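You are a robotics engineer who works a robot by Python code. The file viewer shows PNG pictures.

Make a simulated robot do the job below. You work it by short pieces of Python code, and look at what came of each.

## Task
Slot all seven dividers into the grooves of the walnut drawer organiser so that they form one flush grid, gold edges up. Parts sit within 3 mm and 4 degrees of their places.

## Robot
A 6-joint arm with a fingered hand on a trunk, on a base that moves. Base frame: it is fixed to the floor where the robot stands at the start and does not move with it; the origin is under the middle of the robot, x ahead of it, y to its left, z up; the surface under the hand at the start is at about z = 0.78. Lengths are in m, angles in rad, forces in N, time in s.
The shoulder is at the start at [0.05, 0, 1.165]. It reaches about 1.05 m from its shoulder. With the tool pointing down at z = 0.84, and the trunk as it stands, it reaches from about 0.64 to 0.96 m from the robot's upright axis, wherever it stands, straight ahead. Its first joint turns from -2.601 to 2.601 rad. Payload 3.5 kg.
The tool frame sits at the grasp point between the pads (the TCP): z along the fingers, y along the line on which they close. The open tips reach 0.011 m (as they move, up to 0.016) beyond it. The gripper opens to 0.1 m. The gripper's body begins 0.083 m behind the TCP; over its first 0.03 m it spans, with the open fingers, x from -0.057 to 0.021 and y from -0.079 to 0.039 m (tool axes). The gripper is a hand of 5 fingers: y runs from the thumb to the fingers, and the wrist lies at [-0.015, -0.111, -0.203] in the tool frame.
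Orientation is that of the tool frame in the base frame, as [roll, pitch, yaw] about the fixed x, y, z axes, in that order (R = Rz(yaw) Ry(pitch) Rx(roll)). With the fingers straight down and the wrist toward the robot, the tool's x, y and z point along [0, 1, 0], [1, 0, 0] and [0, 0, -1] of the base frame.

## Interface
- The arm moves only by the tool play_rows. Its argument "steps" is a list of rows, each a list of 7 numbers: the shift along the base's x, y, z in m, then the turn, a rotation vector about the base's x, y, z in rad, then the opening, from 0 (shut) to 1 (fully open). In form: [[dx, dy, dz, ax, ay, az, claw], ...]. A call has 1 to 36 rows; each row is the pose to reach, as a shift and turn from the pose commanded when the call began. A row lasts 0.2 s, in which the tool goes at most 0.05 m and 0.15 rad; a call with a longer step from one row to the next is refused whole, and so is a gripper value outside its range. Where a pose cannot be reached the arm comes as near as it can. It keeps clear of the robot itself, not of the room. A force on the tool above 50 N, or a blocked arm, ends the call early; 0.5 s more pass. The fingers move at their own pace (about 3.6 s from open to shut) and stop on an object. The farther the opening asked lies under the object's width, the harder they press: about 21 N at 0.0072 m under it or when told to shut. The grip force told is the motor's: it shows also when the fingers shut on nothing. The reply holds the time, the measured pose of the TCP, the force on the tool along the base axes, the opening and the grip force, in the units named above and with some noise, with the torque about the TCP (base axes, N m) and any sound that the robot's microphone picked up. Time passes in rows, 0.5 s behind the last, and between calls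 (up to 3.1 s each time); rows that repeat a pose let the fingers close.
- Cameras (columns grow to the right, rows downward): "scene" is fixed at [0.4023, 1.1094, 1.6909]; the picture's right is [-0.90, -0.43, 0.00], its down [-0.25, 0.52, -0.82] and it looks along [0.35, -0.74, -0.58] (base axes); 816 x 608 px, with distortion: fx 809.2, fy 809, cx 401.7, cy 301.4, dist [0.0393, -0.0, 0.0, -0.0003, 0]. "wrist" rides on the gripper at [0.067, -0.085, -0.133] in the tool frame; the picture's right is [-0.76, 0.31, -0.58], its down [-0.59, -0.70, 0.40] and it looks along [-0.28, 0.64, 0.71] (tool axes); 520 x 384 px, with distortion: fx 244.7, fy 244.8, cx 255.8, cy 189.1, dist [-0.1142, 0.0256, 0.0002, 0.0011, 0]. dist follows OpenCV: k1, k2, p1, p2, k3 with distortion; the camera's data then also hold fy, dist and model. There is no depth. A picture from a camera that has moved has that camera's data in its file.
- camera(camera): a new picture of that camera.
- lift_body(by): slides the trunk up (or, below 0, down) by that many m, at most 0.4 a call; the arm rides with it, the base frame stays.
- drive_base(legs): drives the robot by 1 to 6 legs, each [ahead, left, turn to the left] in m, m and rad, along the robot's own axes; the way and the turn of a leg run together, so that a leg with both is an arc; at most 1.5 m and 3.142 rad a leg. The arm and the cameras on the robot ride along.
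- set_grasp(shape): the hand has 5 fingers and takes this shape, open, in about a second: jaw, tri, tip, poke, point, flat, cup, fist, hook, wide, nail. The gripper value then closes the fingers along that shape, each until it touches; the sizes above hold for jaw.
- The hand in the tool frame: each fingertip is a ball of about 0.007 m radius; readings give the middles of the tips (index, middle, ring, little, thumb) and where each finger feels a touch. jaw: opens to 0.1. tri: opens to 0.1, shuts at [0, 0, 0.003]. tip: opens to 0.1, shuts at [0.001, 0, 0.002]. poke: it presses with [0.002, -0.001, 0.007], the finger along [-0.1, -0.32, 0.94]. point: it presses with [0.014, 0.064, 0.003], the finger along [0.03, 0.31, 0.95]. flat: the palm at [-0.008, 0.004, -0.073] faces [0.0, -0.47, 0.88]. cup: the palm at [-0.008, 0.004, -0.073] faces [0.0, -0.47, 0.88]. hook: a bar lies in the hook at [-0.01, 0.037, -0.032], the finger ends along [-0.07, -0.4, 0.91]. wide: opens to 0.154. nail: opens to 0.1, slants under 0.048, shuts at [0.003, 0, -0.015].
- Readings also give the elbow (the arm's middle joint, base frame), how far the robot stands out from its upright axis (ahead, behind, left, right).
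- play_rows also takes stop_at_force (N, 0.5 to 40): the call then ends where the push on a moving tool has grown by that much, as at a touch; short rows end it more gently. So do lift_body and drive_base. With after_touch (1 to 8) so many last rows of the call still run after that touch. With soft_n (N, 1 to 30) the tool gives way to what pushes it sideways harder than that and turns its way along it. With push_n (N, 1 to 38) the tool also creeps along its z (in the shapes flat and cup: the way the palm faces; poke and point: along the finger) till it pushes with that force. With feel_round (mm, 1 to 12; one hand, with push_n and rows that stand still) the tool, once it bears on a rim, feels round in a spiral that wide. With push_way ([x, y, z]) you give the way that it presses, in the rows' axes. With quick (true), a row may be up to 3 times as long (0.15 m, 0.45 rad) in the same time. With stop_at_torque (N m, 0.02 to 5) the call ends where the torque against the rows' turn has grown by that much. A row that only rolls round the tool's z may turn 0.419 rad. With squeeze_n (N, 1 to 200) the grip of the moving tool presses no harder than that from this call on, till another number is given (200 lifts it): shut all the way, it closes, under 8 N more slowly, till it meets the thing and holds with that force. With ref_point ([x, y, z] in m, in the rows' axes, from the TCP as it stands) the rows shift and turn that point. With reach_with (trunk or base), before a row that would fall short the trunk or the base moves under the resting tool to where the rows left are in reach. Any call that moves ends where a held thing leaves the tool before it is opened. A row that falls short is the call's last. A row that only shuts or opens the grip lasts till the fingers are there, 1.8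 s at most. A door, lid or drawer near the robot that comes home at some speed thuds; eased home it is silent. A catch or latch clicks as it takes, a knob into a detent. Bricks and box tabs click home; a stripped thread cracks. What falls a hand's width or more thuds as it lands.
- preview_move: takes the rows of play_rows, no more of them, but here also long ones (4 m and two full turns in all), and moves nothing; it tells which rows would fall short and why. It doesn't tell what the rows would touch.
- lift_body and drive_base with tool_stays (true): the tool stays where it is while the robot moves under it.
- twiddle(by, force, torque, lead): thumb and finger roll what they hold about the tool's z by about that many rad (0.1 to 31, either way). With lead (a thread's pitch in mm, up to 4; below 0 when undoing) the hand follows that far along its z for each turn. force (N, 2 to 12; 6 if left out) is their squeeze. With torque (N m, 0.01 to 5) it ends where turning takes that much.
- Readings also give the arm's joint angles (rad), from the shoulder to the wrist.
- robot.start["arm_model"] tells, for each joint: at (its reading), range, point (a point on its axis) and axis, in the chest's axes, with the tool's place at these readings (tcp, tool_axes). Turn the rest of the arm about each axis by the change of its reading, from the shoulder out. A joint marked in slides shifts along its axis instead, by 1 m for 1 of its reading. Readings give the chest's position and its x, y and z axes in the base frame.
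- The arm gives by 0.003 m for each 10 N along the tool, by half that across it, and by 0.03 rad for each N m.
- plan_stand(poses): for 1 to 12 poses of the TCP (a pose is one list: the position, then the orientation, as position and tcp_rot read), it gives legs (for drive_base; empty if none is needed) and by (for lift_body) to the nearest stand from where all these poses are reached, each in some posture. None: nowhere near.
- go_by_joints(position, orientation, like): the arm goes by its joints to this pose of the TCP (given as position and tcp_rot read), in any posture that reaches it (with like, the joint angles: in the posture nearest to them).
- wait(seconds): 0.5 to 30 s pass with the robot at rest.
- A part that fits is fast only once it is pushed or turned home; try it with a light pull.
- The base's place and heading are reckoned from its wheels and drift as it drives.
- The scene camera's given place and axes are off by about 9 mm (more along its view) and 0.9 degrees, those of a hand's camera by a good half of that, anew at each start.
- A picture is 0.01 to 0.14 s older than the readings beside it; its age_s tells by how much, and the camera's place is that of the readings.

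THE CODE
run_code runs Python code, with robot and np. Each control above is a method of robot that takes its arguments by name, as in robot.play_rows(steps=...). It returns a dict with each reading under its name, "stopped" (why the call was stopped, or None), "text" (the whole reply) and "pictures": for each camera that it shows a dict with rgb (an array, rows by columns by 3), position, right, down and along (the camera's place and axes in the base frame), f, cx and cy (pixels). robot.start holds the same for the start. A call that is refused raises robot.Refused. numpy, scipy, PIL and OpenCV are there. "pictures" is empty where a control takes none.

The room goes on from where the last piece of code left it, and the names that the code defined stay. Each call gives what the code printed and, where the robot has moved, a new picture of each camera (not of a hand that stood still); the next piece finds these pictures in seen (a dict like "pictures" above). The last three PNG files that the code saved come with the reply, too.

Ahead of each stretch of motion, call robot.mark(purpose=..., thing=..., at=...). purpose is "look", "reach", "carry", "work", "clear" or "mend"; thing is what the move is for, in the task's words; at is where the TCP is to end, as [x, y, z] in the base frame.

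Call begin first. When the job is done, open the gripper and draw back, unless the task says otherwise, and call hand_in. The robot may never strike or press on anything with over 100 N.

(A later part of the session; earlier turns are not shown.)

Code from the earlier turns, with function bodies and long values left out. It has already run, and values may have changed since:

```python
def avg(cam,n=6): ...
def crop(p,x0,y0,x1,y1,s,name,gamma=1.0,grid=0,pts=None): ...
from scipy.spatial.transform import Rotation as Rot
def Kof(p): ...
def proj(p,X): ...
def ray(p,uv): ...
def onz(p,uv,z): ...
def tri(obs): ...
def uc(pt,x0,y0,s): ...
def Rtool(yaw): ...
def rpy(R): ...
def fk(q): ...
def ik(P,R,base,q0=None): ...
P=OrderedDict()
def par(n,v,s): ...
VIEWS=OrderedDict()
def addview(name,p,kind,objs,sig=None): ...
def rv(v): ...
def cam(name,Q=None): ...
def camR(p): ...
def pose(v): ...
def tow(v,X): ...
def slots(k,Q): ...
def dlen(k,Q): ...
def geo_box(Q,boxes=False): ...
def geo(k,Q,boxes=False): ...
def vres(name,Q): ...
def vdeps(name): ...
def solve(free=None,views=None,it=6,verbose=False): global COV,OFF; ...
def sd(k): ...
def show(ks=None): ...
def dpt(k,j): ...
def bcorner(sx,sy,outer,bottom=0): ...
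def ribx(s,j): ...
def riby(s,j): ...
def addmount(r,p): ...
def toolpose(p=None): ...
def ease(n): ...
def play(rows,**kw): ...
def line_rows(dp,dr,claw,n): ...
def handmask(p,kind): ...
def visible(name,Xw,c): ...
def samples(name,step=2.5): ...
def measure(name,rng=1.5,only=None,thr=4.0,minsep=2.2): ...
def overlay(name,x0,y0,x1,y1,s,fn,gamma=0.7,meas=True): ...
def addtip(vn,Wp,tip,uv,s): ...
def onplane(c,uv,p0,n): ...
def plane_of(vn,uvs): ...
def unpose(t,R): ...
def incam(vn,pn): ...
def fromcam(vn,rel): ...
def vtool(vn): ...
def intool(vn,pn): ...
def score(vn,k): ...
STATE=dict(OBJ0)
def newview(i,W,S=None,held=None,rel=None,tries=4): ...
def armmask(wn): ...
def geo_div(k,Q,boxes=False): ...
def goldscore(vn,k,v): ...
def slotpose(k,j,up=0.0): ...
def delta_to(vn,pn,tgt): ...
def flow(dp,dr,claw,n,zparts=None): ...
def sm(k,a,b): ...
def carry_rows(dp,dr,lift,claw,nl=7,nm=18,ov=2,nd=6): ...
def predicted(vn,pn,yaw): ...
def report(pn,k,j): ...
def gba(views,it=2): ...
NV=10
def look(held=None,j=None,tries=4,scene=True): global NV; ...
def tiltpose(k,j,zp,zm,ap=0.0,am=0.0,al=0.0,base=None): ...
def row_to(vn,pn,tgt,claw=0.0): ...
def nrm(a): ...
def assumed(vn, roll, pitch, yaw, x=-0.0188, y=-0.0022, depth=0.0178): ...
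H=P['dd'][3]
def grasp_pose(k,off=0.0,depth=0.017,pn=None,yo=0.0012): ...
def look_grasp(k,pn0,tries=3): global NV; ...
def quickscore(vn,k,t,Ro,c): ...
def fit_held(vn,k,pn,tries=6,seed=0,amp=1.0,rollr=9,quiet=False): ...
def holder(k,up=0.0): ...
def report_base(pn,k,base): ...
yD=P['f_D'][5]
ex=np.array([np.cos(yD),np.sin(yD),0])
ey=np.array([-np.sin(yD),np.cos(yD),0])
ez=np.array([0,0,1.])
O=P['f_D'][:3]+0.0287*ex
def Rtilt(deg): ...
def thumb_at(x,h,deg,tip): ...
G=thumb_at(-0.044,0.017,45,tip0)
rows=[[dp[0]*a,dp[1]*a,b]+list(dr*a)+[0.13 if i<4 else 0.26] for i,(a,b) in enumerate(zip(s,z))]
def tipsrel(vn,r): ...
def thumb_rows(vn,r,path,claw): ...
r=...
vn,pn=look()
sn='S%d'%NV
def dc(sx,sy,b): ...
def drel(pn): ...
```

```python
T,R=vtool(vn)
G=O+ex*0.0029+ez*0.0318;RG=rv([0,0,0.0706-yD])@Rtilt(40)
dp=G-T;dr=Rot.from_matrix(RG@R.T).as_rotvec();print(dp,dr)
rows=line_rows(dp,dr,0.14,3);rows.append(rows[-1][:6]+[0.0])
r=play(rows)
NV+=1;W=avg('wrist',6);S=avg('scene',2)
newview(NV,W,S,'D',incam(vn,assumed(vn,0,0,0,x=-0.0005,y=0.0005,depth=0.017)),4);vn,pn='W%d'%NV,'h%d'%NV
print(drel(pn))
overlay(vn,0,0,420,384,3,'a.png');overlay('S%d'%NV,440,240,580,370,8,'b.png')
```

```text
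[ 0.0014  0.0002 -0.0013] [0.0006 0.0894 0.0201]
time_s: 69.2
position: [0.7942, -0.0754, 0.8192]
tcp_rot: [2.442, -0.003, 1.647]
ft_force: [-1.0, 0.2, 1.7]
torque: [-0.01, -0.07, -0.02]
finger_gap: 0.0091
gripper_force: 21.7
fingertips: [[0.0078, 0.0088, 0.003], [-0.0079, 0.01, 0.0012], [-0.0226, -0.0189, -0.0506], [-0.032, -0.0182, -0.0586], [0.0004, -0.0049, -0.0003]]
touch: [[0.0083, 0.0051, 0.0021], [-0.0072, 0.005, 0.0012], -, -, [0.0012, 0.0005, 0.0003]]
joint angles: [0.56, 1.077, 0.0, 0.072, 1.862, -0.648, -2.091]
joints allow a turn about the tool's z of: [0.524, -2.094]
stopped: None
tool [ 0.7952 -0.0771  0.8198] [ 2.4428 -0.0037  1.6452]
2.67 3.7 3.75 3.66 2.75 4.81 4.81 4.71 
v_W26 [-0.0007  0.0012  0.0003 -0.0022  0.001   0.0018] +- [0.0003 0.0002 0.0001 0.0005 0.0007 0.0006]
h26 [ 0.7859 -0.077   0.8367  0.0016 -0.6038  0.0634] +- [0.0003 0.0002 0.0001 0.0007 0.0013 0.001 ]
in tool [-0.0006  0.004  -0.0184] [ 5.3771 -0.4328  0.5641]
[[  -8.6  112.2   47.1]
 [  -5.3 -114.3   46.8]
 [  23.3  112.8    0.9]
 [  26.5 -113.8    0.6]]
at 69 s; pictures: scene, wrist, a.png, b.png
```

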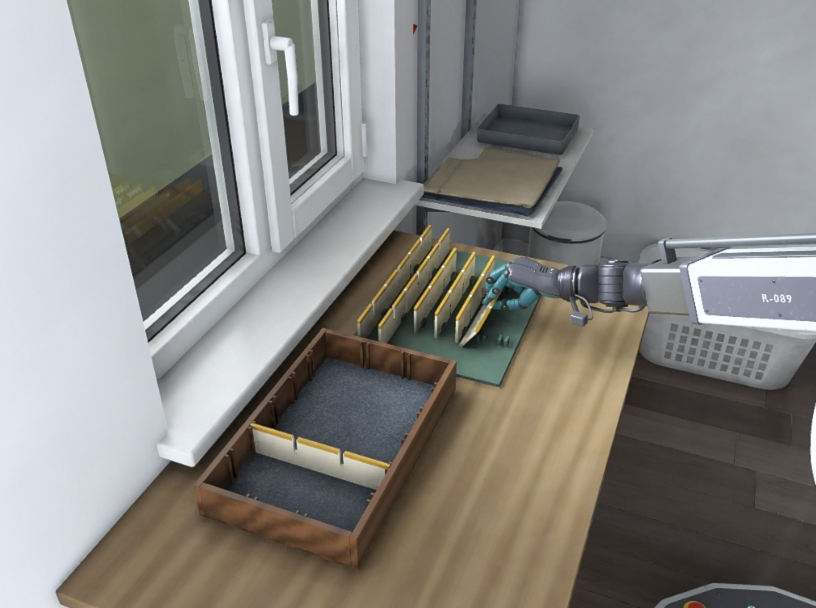

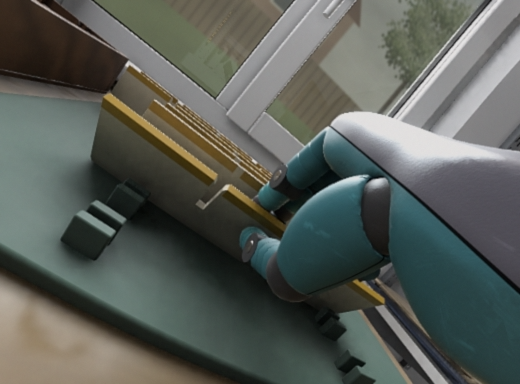

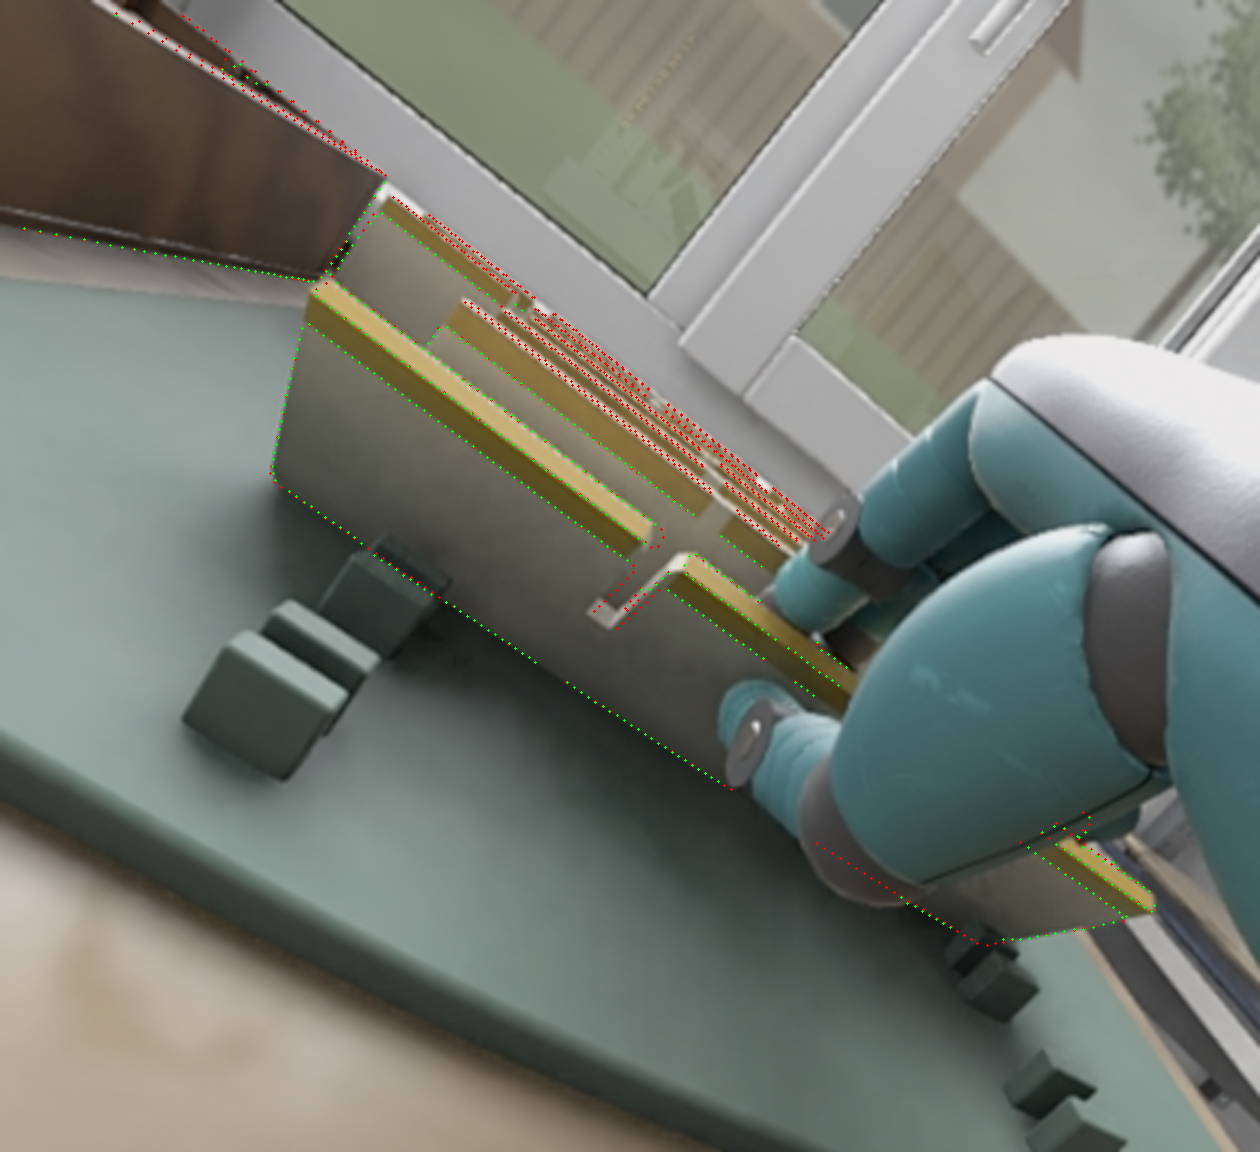

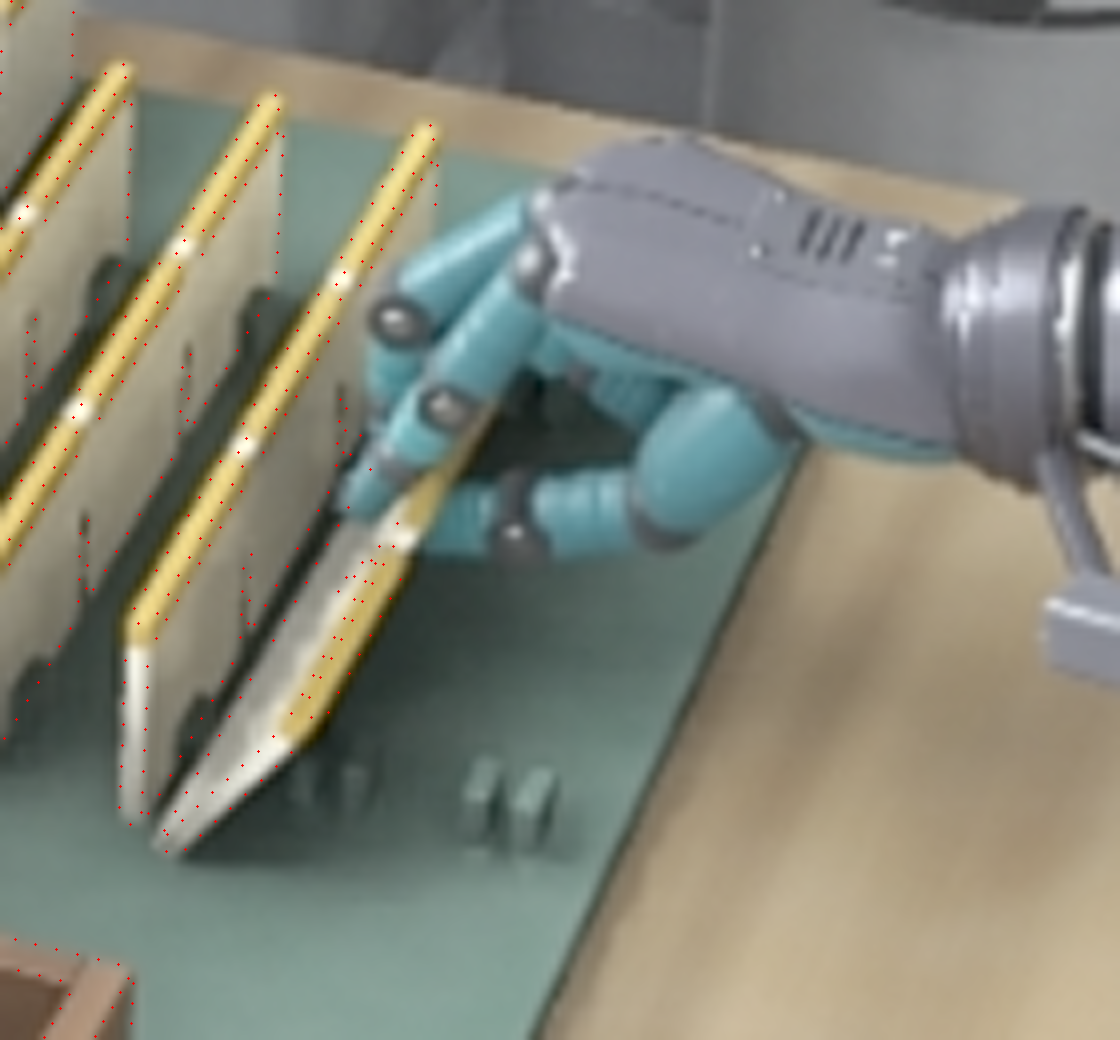

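```python
T,R=vtool(vn)
G=np.array([0.793,-0.076,0.908]);RG=rv([0,0,0.0706-yD])@Rtilt(4)
dp=G-T;dr=Rot.from_matrix(RG@R.T).as_rotvec()
k=np.arange(1,11)
rows=[list(dp*a)+list(dr*b)+[0.0] for a,b in zip(sm(k,0,10),sm(k,1.5,10))]
del STATE['D']
robot.mark(purpose='carry',thing='recovered short divider into the second grooves',at=[0.892,0.283,0.827])
r=play(rows)
vn,pn=look('D')
overlay(vn,0,0,420,384,3,'a.png')
```

```text
time_s: 71.6
position: [0.7934, -0.0763, 0.9067]
tcp_rot: [3.071, -0.002, 1.639]
ft_force: [0.5, 0.2, -0.2]
torque: [-0.01, 0.02, -0.03]
finger_gap: 0.0074
gripper_force: 20.6
fingertips: [[0.0089, 0.0096, 0.0033], [-0.0077, 0.0085, 0.0027], [-0.0239, -0.0198, -0.0558], [-0.0313, -0.0169, -0.0629], [0.0009, -0.0046, -0.0004]]
touch: [[0.0094, 0.005, 0.0021], [-0.0083, 0.0044, 0.0017], -, -, [0.0005, 0.0001, 0.0001]]
joint angles: [0.464, 1.459, 0.0, 0.084, 0.45, -0.869, -0.716]
joints allow a turn about the tool's z of: [2.967, -2.094]
stopped: None
tool [ 0.794  -0.0764  0.9073] [3.0719 0.0001 1.6383]
3.62 5.83 5.83 5.83 3.37 5.83 5.83 5.83 
v_W27 [-0.001   0.0001  0.0006  0.0013 -0.0004 -0.    ] +- [0.0001 0.0002 0.0001 0.0004 0.0005 0.0004]
h27 [ 0.7958 -0.0757  0.9251  0.0114  0.0174  0.0236] +- [0.0001 0.0001 0.0001 0.0008 0.0009 0.0007]
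in tool [ 0.0003  0.0039 -0.017 ] [5.0057 0.5173 2.5338]
at 72 s; pictures: scene, wrist, a.png
```

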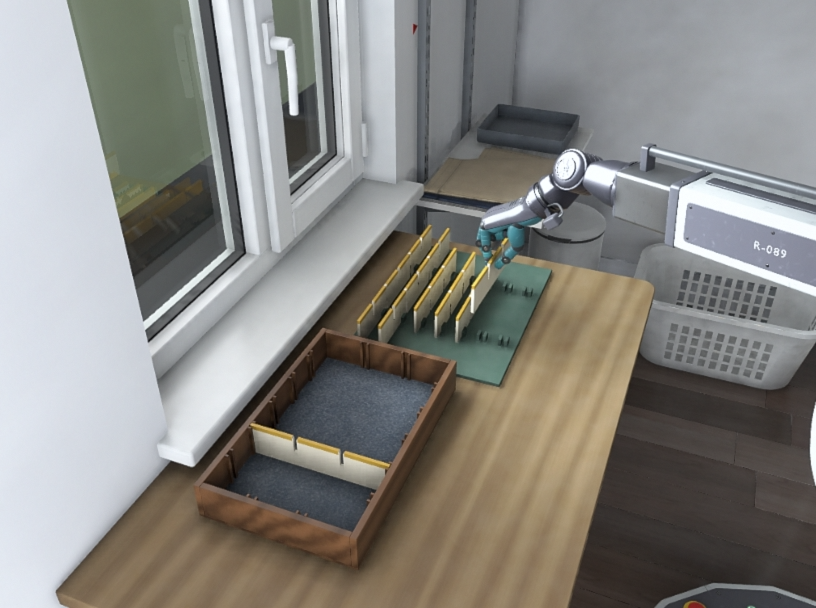

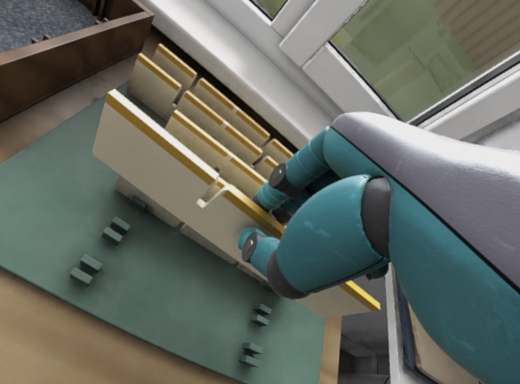

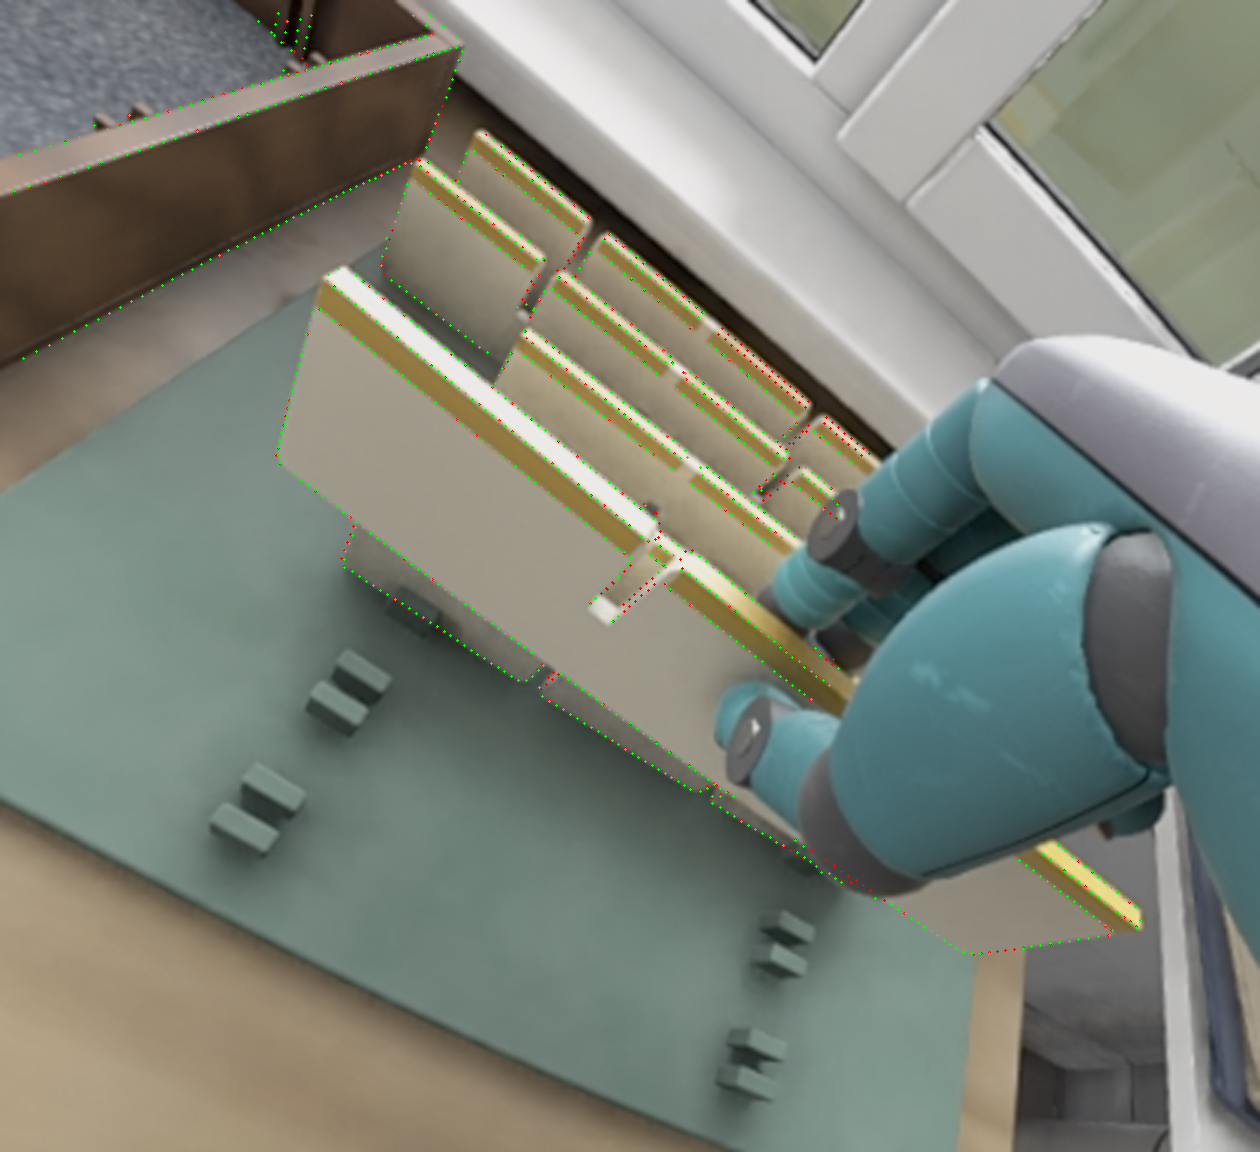

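```python
dp,dr,Tn=delta_to(vn,pn,slotpose('D',1,H+0.008));print(dp,dr,Tn)
r=play(flow(dp,dr,0.0,18,[(12,18,dp[2])]))
vn,pn=look('D',1)
overlay(vn,0,0,420,384,3,'a.png')
```

```text
[ 0.1002  0.3568 -0.0168] [ 0.0075 -0.0227  1.6087] [0.8932 0.2807 0.8911]
time_s: 76.4
position: [0.8934, 0.2808, 0.8906]
tcp_rot: [3.057, 0.008, -3.039]
ft_force: [0.1, 0.0, -0.5]
torque: [-0.01, -0.01, -0.02]
finger_gap: 0.0058
gripper_force: 21.3
fingertips: [[0.0069, 0.009, 0.0033], [-0.0075, 0.0089, 0.002], [-0.0239, -0.0198, -0.0558], [-0.0313, -0.0169, -0.0629], [-0.0001, -0.0049, 0.0002]]
touch: [[0.0065, 0.0044, 0.0018], [-0.0069, 0.0055, 0.0019], -, -, [-0.0005, 0.0001, 0.001]]
joint angles: [-0.003, 1.464, 0.0, 0.276, 0.73, -1.546, -1.717]
joints allow a turn about the tool's z of: [3.84, -0.524]
stopped: None
tool [0.8918 0.2805 0.8908] [ 3.0556  0.009  -3.0411]
5.05 5.05 5.05 5.05 5.05 5.05 5.05 5.05 
v_W28 [ 0.0011  0.0008  0.0011  0.0002  0.0019 -0.0002] +- [0.0001 0.0001 0.0001 0.0004 0.0006 0.0002]
h28 [ 0.8935  0.2835  0.9083  0.0257 -0.014   1.6661] +- [0.0001 0.0001 0.0001 0.0009 0.0008 0.0005]
in tool [-0.0012  0.0035 -0.0162] [4.1439 1.8691 0.3697]
bottom +end (across,along,up) mm [-2.8  0.2 10.8]  -end [4.9 0.4 5.2]  top mid [ 0.4 -1.1 64.1]
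at 76 s; pictures: scene, wrist, a.png
```

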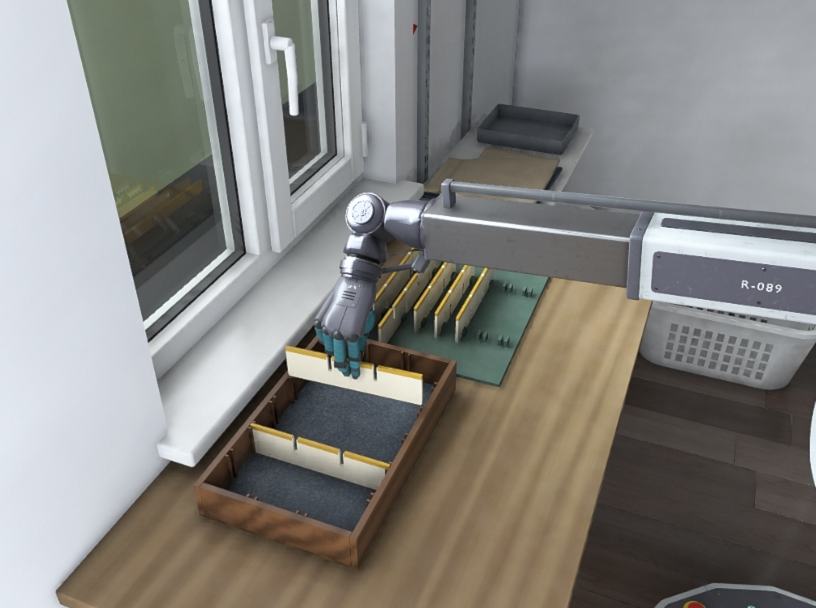

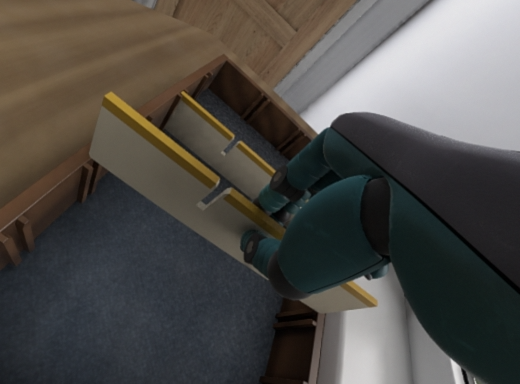

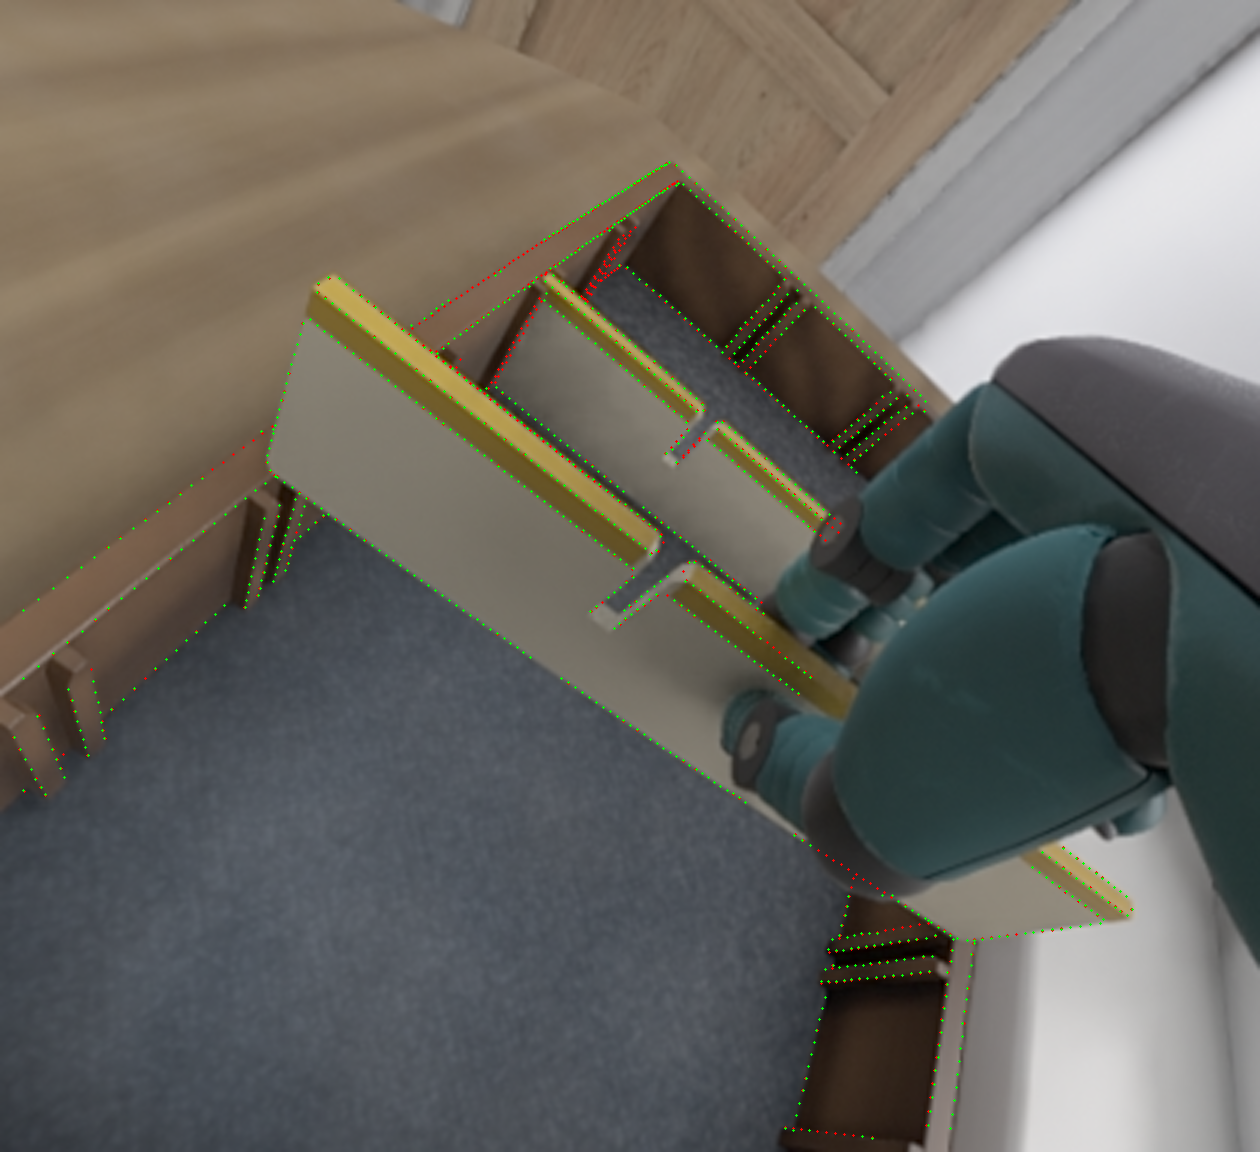

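```python
rows=[row_to(vn,pn,tiltpose('D',1,a,b)) for a,b in[(0.008,0.003),(0.005,-0.001),(0.002,-0.005)]]
r=play(rows)
vn,pn=look('D',1)
overlay(vn,0,0,420,384,3,'a.png')
```

```text
time_s: 78.1
position: [0.8933, 0.2813, 0.8801]
tcp_rot: [3.071, 0.003, -3.068]
ft_force: [-0.3, -0.5, -0.1]
torque: [-0.03, 0.02, -0.03]
finger_gap: 0.0047
gripper_force: 20.9
fingertips: [[0.0086, 0.0089, 0.0031], [-0.0075, 0.0089, 0.002], [-0.0239, -0.0198, -0.0558], [-0.0313, -0.0169, -0.0629], [0.0011, -0.0043, -0.0002]]
touch: [[0.0085, 0.0042, 0.0027], [-0.0068, 0.0045, 0.0022], -, -, [0.0011, 0.0002, 0.0019]]
joint angles: [-0.005, 1.452, 0.0, 0.274, 0.717, -1.52, -1.7]
joints allow a turn about the tool's z of: [3.84, -0.524]
stopped: None
tool [0.8925 0.2815 0.8811] [ 3.0695  0.0045 -3.0656]
4.98 4.98 4.98 4.98 4.98 4.98 4.98 4.98 
v_W29 [ 0.0009 -0.0001 -0.0001  0.0006  0.0025 -0.0023] +- [0.0001 0.0001 0.0001 0.0004 0.0005 0.0002]
h29 [0.8936 0.2836 0.8973 0.0255 0.0028 1.639 ] +- [0.0001 0.0001 0.0001 0.0009 0.0008 0.0006]
in tool [-0.0004  0.0034 -0.0162] [4.3298 1.5654 0.3687]
bottom +end (across,along,up) mm [-0.5  0.2 -0.2]  -end [ 1.   0.3 -5.7]  top mid [ 0.5 -1.1 53.2]
at 78 s; pictures: scene, wrist, a.png
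```

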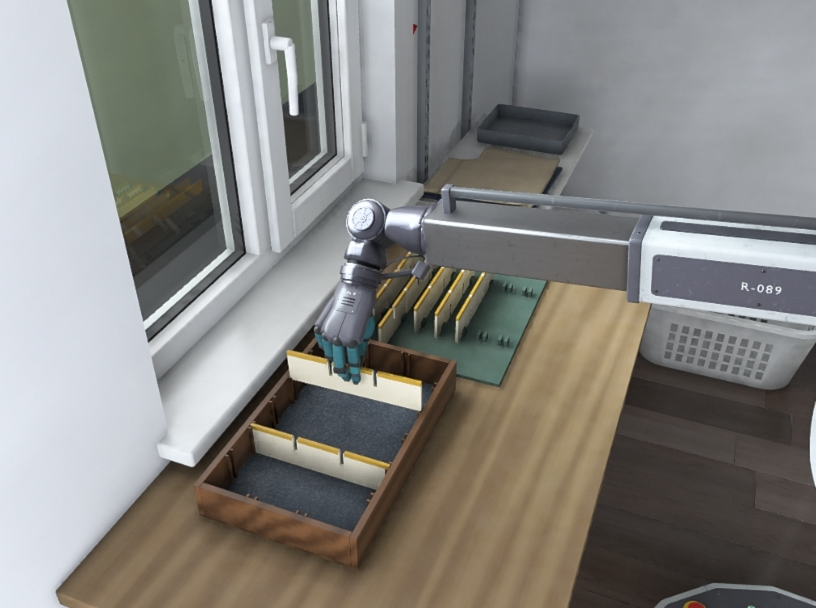

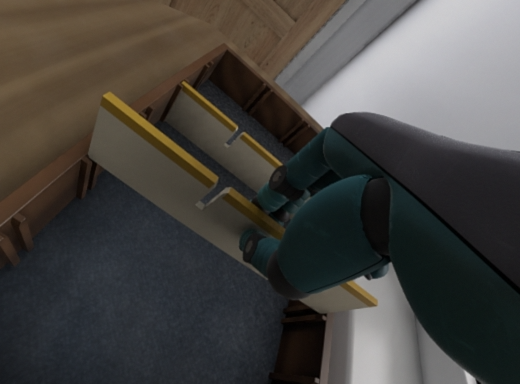

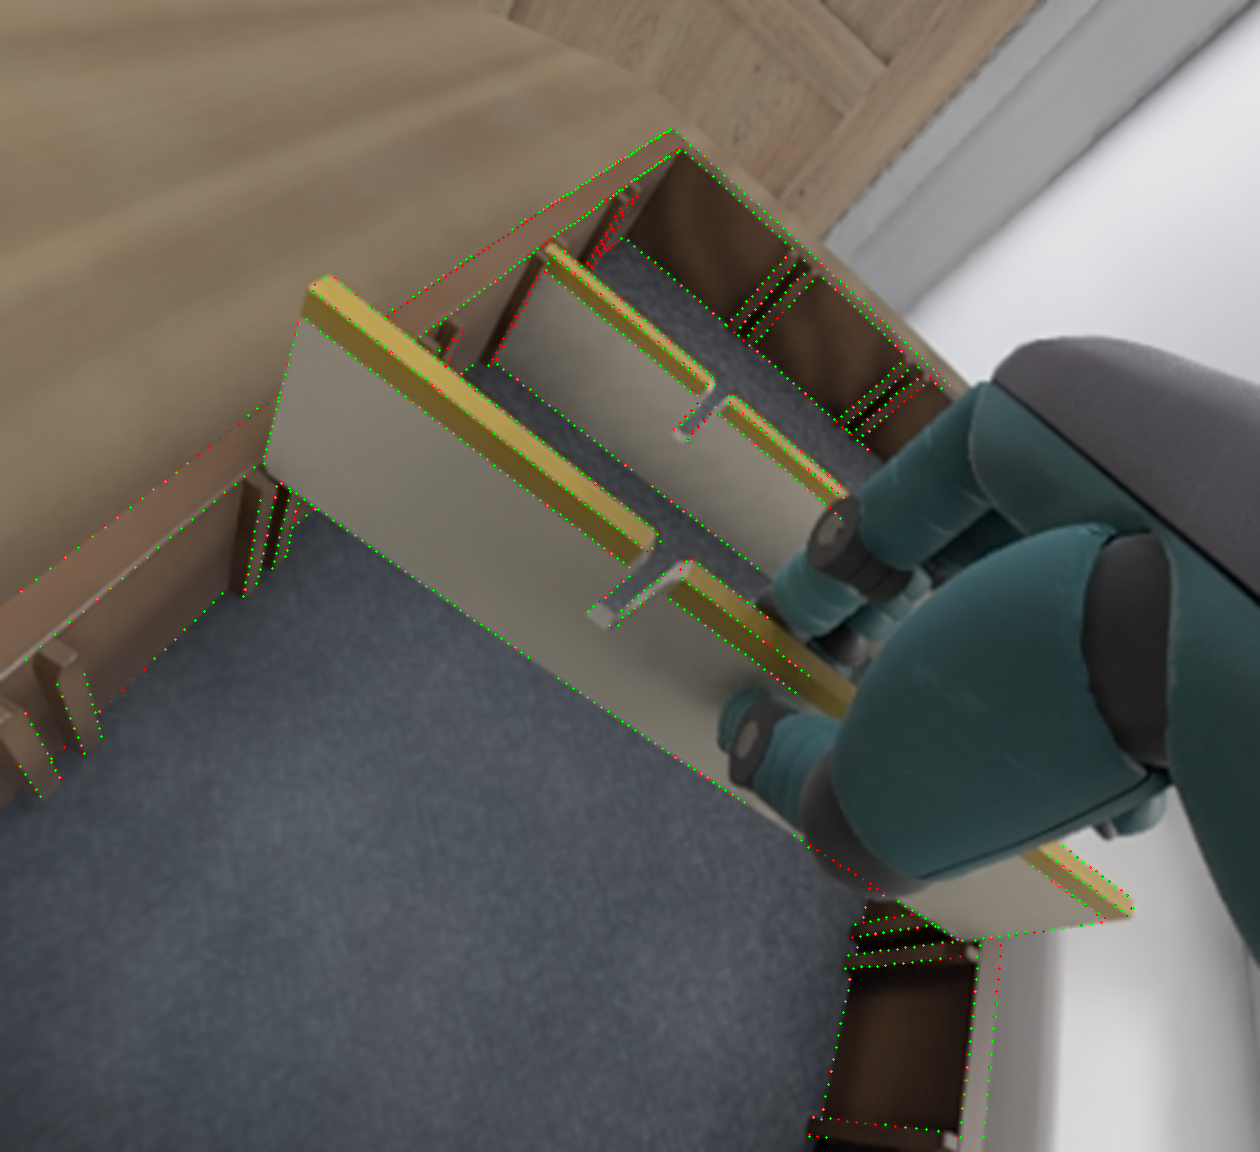

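```python
def ends(pn,k,j):
    t,R=slotpose(k,j);L=dlen(k,P)/2
    X=(tow(P[pn],[[0,L,-H],[0,-L,-H]])-t)@R;X[0,1]-=L;X[1,1]+=L;return X
def slide_home(k,j,force=8):
    global vn,pn,r
    X=ends(pn,k,j);z0=X[:,2].mean()
    assert X[:,2].max()<-0.004 and np.abs(X[:,0]).max()<0.002,X
    n=int(np.ceil((z0+0.0565)/0.005))
    rows=[row_to(vn,pn,tiltpose(k,j,z,z)) for z in np.linspace(z0,-0.0565,n+1)[1:]]
    r=play(rows,stop_at_force=force)
    vn,pn=look(k,j)
rows=[row_to(vn,pn,tiltpose('D',1,a,b)) for a,b in[(-0.004,-0.008),(-0.011,-0.012)]]
r=play(rows)
vn,pn=look('D',1)
slide_home('D',1)
overlay(vn,0,0,420,384,3,'a.png')
```

```text
time_s: 79.1
position: [0.8927, 0.2807, 0.8723]
tcp_rot: [3.066, 0.021, -3.078]
ft_force: [-0.4, -0.5, -1.0]
torque: [0.02, -0.01, 0.01]
finger_gap: 0.0046
gripper_force: 20.8
fingertips: [[0.0086, 0.0089, 0.0031], [-0.0075, 0.0089, 0.002], [-0.0239, -0.0198, -0.0558], [-0.0313, -0.0169, -0.0629], [0.0011, -0.0043, -0.0002]]
touch: [[0.0086, 0.0045, 0.0019], [-0.0074, 0.0039, 0.0019], -, -, [0.0011, 0.0004, 0.0016]]
joint angles: [-0.003, 1.438, 0.0, 0.271, 0.726, -1.494, -1.716]
joints allow a turn about the tool's z of: [3.84, -0.698]
stopped: None
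tool [0.892  0.2805 0.8722] [ 3.065   0.0208 -3.0794]
4.93 4.93 4.93 4.93 4.93 4.93 4.93 4.93 
v_W30 [ 0.0015  0.0003 -0.0002  0.0019  0.0024  0.0018] +- [0.0001 0.0001 0.0001 0.0004 0.0005 0.0002]
h30 [ 0.8931  0.2833  0.8885  0.0158 -0.0047  1.6351] +- [0.0001 0.0001 0.0001 0.0009 0.0008 0.0006]
in tool [-0.0005  0.0034 -0.0162] [4.2349 1.9663 0.0643]
bottom +end (across,along,up) mm [  0.1   0.2 -10.1]  -end [  0.7   0.2 -13.5]  top mid [ 0.2 -0.6 44.4]
time_s: 81.7
position: [0.8933, 0.2809, 0.8279]
tcp_rot: [3.066, 0.04, -3.075]
ft_force: [0.5, -0.1, -0.4]
torque: [0.02, 0.01, 0.03]
finger_gap: 0.0066
gripper_force: 21.5
fingertips: [[0.0066, 0.0092, 0.0023], [-0.0101, 0.0083, 0.0026], [-0.0239, -0.0198, -0.0558], [-0.0313, -0.0169, -0.0629], [-0.0001, -0.0048, -0.0001]]
touch: [[0.0064, 0.005, 0.0017], [-0.0096, 0.0041, 0.0017], -, -, [0.0002, -0.0008, 0.0003]]
joint angles: [-0.003, 1.381, 0.0, 0.274, 0.731, -1.438, -1.768]
joints allow a turn about the tool's z of: [3.84, -0.698]
stopped: None
tool [0.8924 0.2803 0.828 ] [ 3.0664  0.0401 -3.0767]
4.91 4.91 4.91 4.91 4.75 4.91 4.91 4.91 
v_W31 [ 0.0001  0.0002 -0.0006  0.004   0.0011  0.0006] +- [0.0001 0.     0.0001 0.0004 0.0005 0.0002]
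h31 [ 0.8927  0.2829  0.845  -0.0027 -0.0074  1.6263] +- [0.0001 0.0001 0.0002 0.0014 0.0012 0.0012]
in tool [-0.0012  0.0033 -0.0171] [4.1269 2.0636 0.6563]
bottom +end (across,along,up) mm [  0.8  -0.4 -55.7]  -end [ -0.6  -0.4 -54.9]  top mid [-0.2 -0.2  0.8]
at 82 s; pictures: scene, wrist, a.png
```

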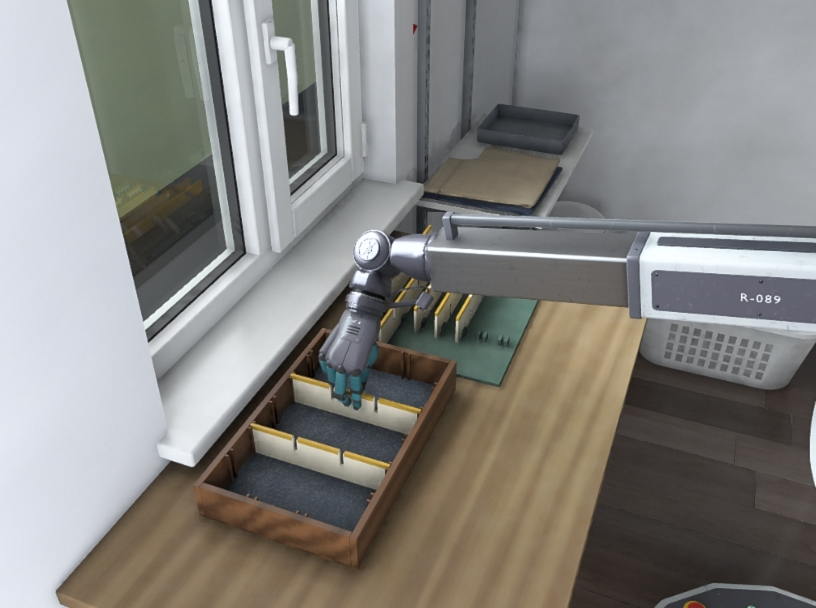

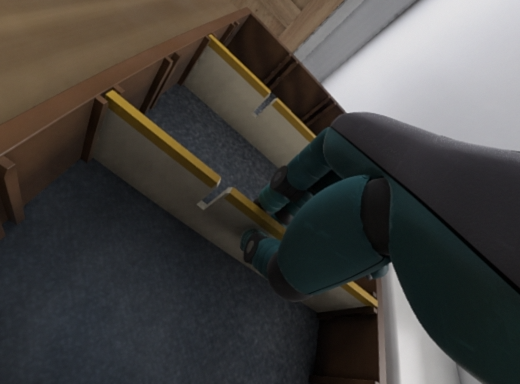

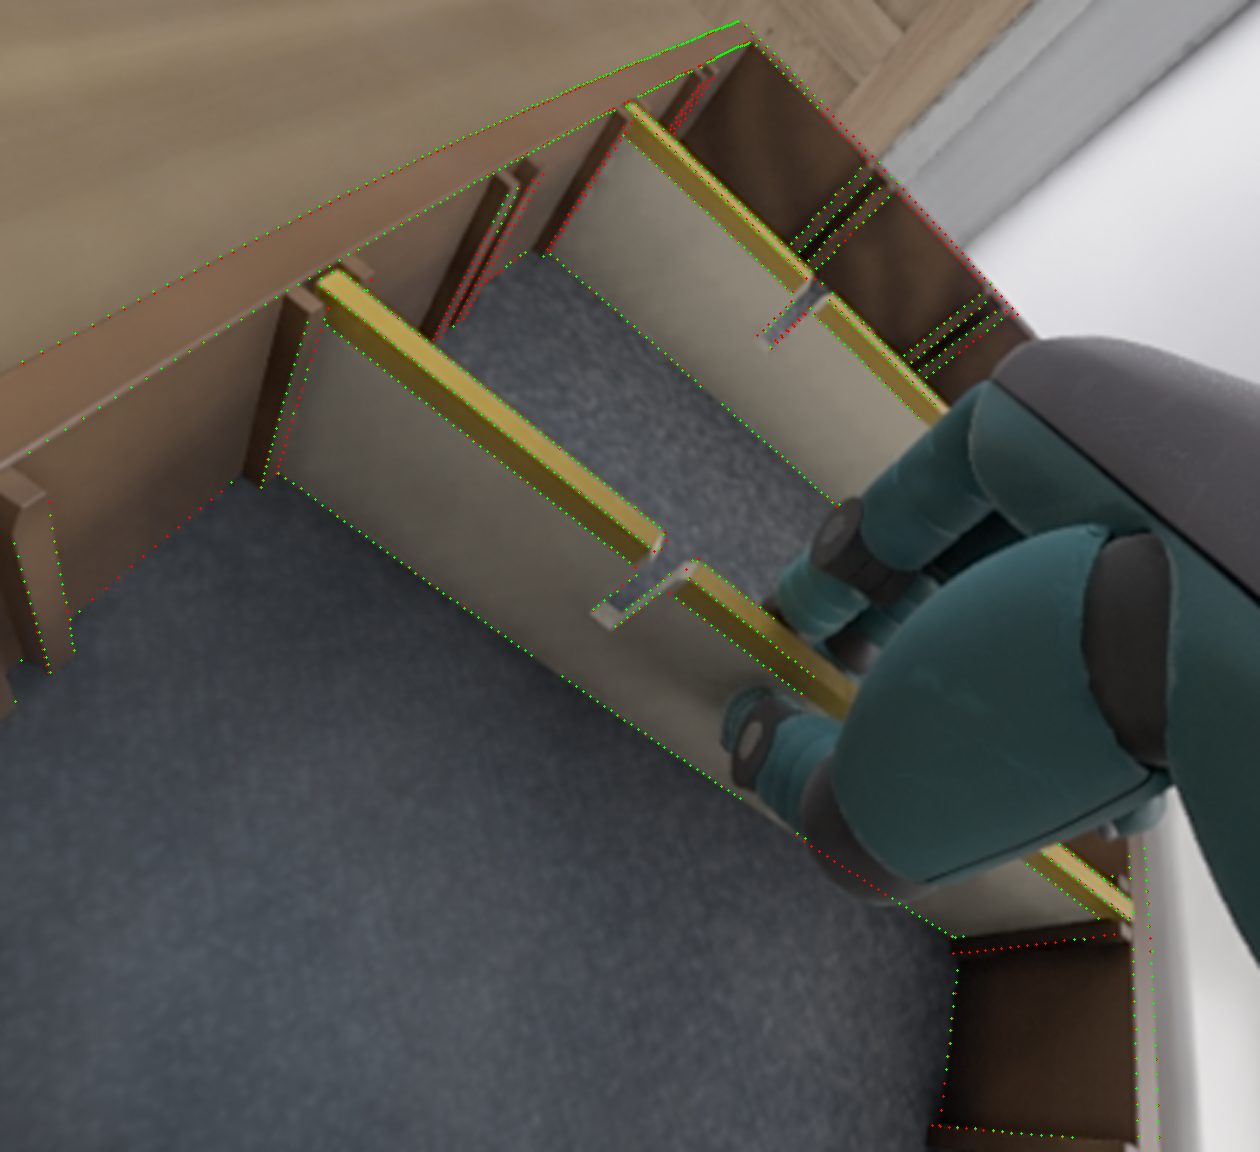

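```python
def release_and_reach(k,j,G,RG,thing,nm=17,claw=0.15):
    global vn,pn,r
    par('p_'+k,unpose(*slotpose(k,j,0.0008)),np.array([.002,.002,.003,.02,.02,.01]));STATE[k]='p_'+k
    T,R=vtool(vn)
    robot.mark(purpose='clear',thing='seated divider',at=[float(T[0]),float(T[1]),float(T[2]+0.05)])
    r=play([[0,0,0,0,0,0,claw]])
    dp=G+[0,0,0.040]-T;dr=Rot.from_matrix(RG@R.T).as_rotvec()
    robot.mark(purpose='reach',thing=thing,at=[float(x) for x in G])
    r=play(carry_rows(dp,dr,0.055,claw,nl=5,nm=nm,ov=2,nd=5))
    vn,pn=look()
    sn='S%d'%NV;measure(sn,1.5,only=[k]);solve(['p_'+k],[sn]);measure(sn,1.2,only=[k]);solve(['p_'+k],[sn]);report('p_'+k,k,j)
G,RG=grasp_pose('L2',off=0.016,depth=0.018,yo=-0.001)
release_and_reach('D',1,G,RG,'first long divider')
overlay(vn,0,0,440,384,3,'a.png');overlay('S%d'%NV,190,200,560,580,3.3,'b.png')
```

```text
time_s: 82.8
position: [0.8923, 0.2803, 0.8282]
tcp_rot: [3.066, 0.04, -3.075]
ft_force: [-0.1, 0.9, 0.3]
mean force: [-0.19, 0.26, 0.28]
torque: [-0.01, 0.02, 0.0]
finger_gap: 0.0147
gripper_force: 0.0
fingertips: [[0.0072, 0.0127, 0.0034], [-0.0098, 0.0132, 0.0024], [-0.0237, -0.0202, -0.0551], [-0.0313, -0.0169, -0.0629], [-0.0001, -0.009, 0.0001]]
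joint angles: [-0.002, 1.381, 0.0, 0.274, 0.731, -1.436, -1.768]
joints allow a turn about the tool's z of: [3.84, -0.698]
stopped: None
tool [0.892  0.2792 0.8268] [ 3.066   0.0405 -3.0774]
time_s: 88.0
position: [0.9489, -0.059, 0.8676]
tcp_rot: [-3.141, 0.004, 1.636]
ft_force: [0.1, -0.8, -0.1]
torque: [0.0, -0.01, 0.0]
finger_gap: 0.0143
gripper_force: 0.2
fingertips: [[0.0095, 0.0139, 0.0039], [-0.009, 0.015, 0.0042], [-0.0232, -0.0171, -0.0393], [-0.0332, -0.017, -0.0493], [-0.0009, -0.0147, 0.0036]]
joint angles: [0.335, 1.436, 0.0, 0.236, 0.312, -0.855, -0.536]
joints allow a turn about the tool's z of: [1.92, -1.047]
stopped: None
tool [ 0.9498 -0.0604  0.8668] [3.1409 0.002  1.6374]
v_W32 [-0.0003  0.0003 -0.0002 -0.0024  0.0042 -0.0002] +- [0.     0.0001 0.     0.0003 0.0003 0.0001]
bottom +end (across,along,up) mm [ -0.4  -0.3 -55.5]  -end [  0.1  -0.3 -54.6]  top mid [-0.2 -0.1  1.1]
at 88 s; pictures: scene, wrist, a.png, b.png
```

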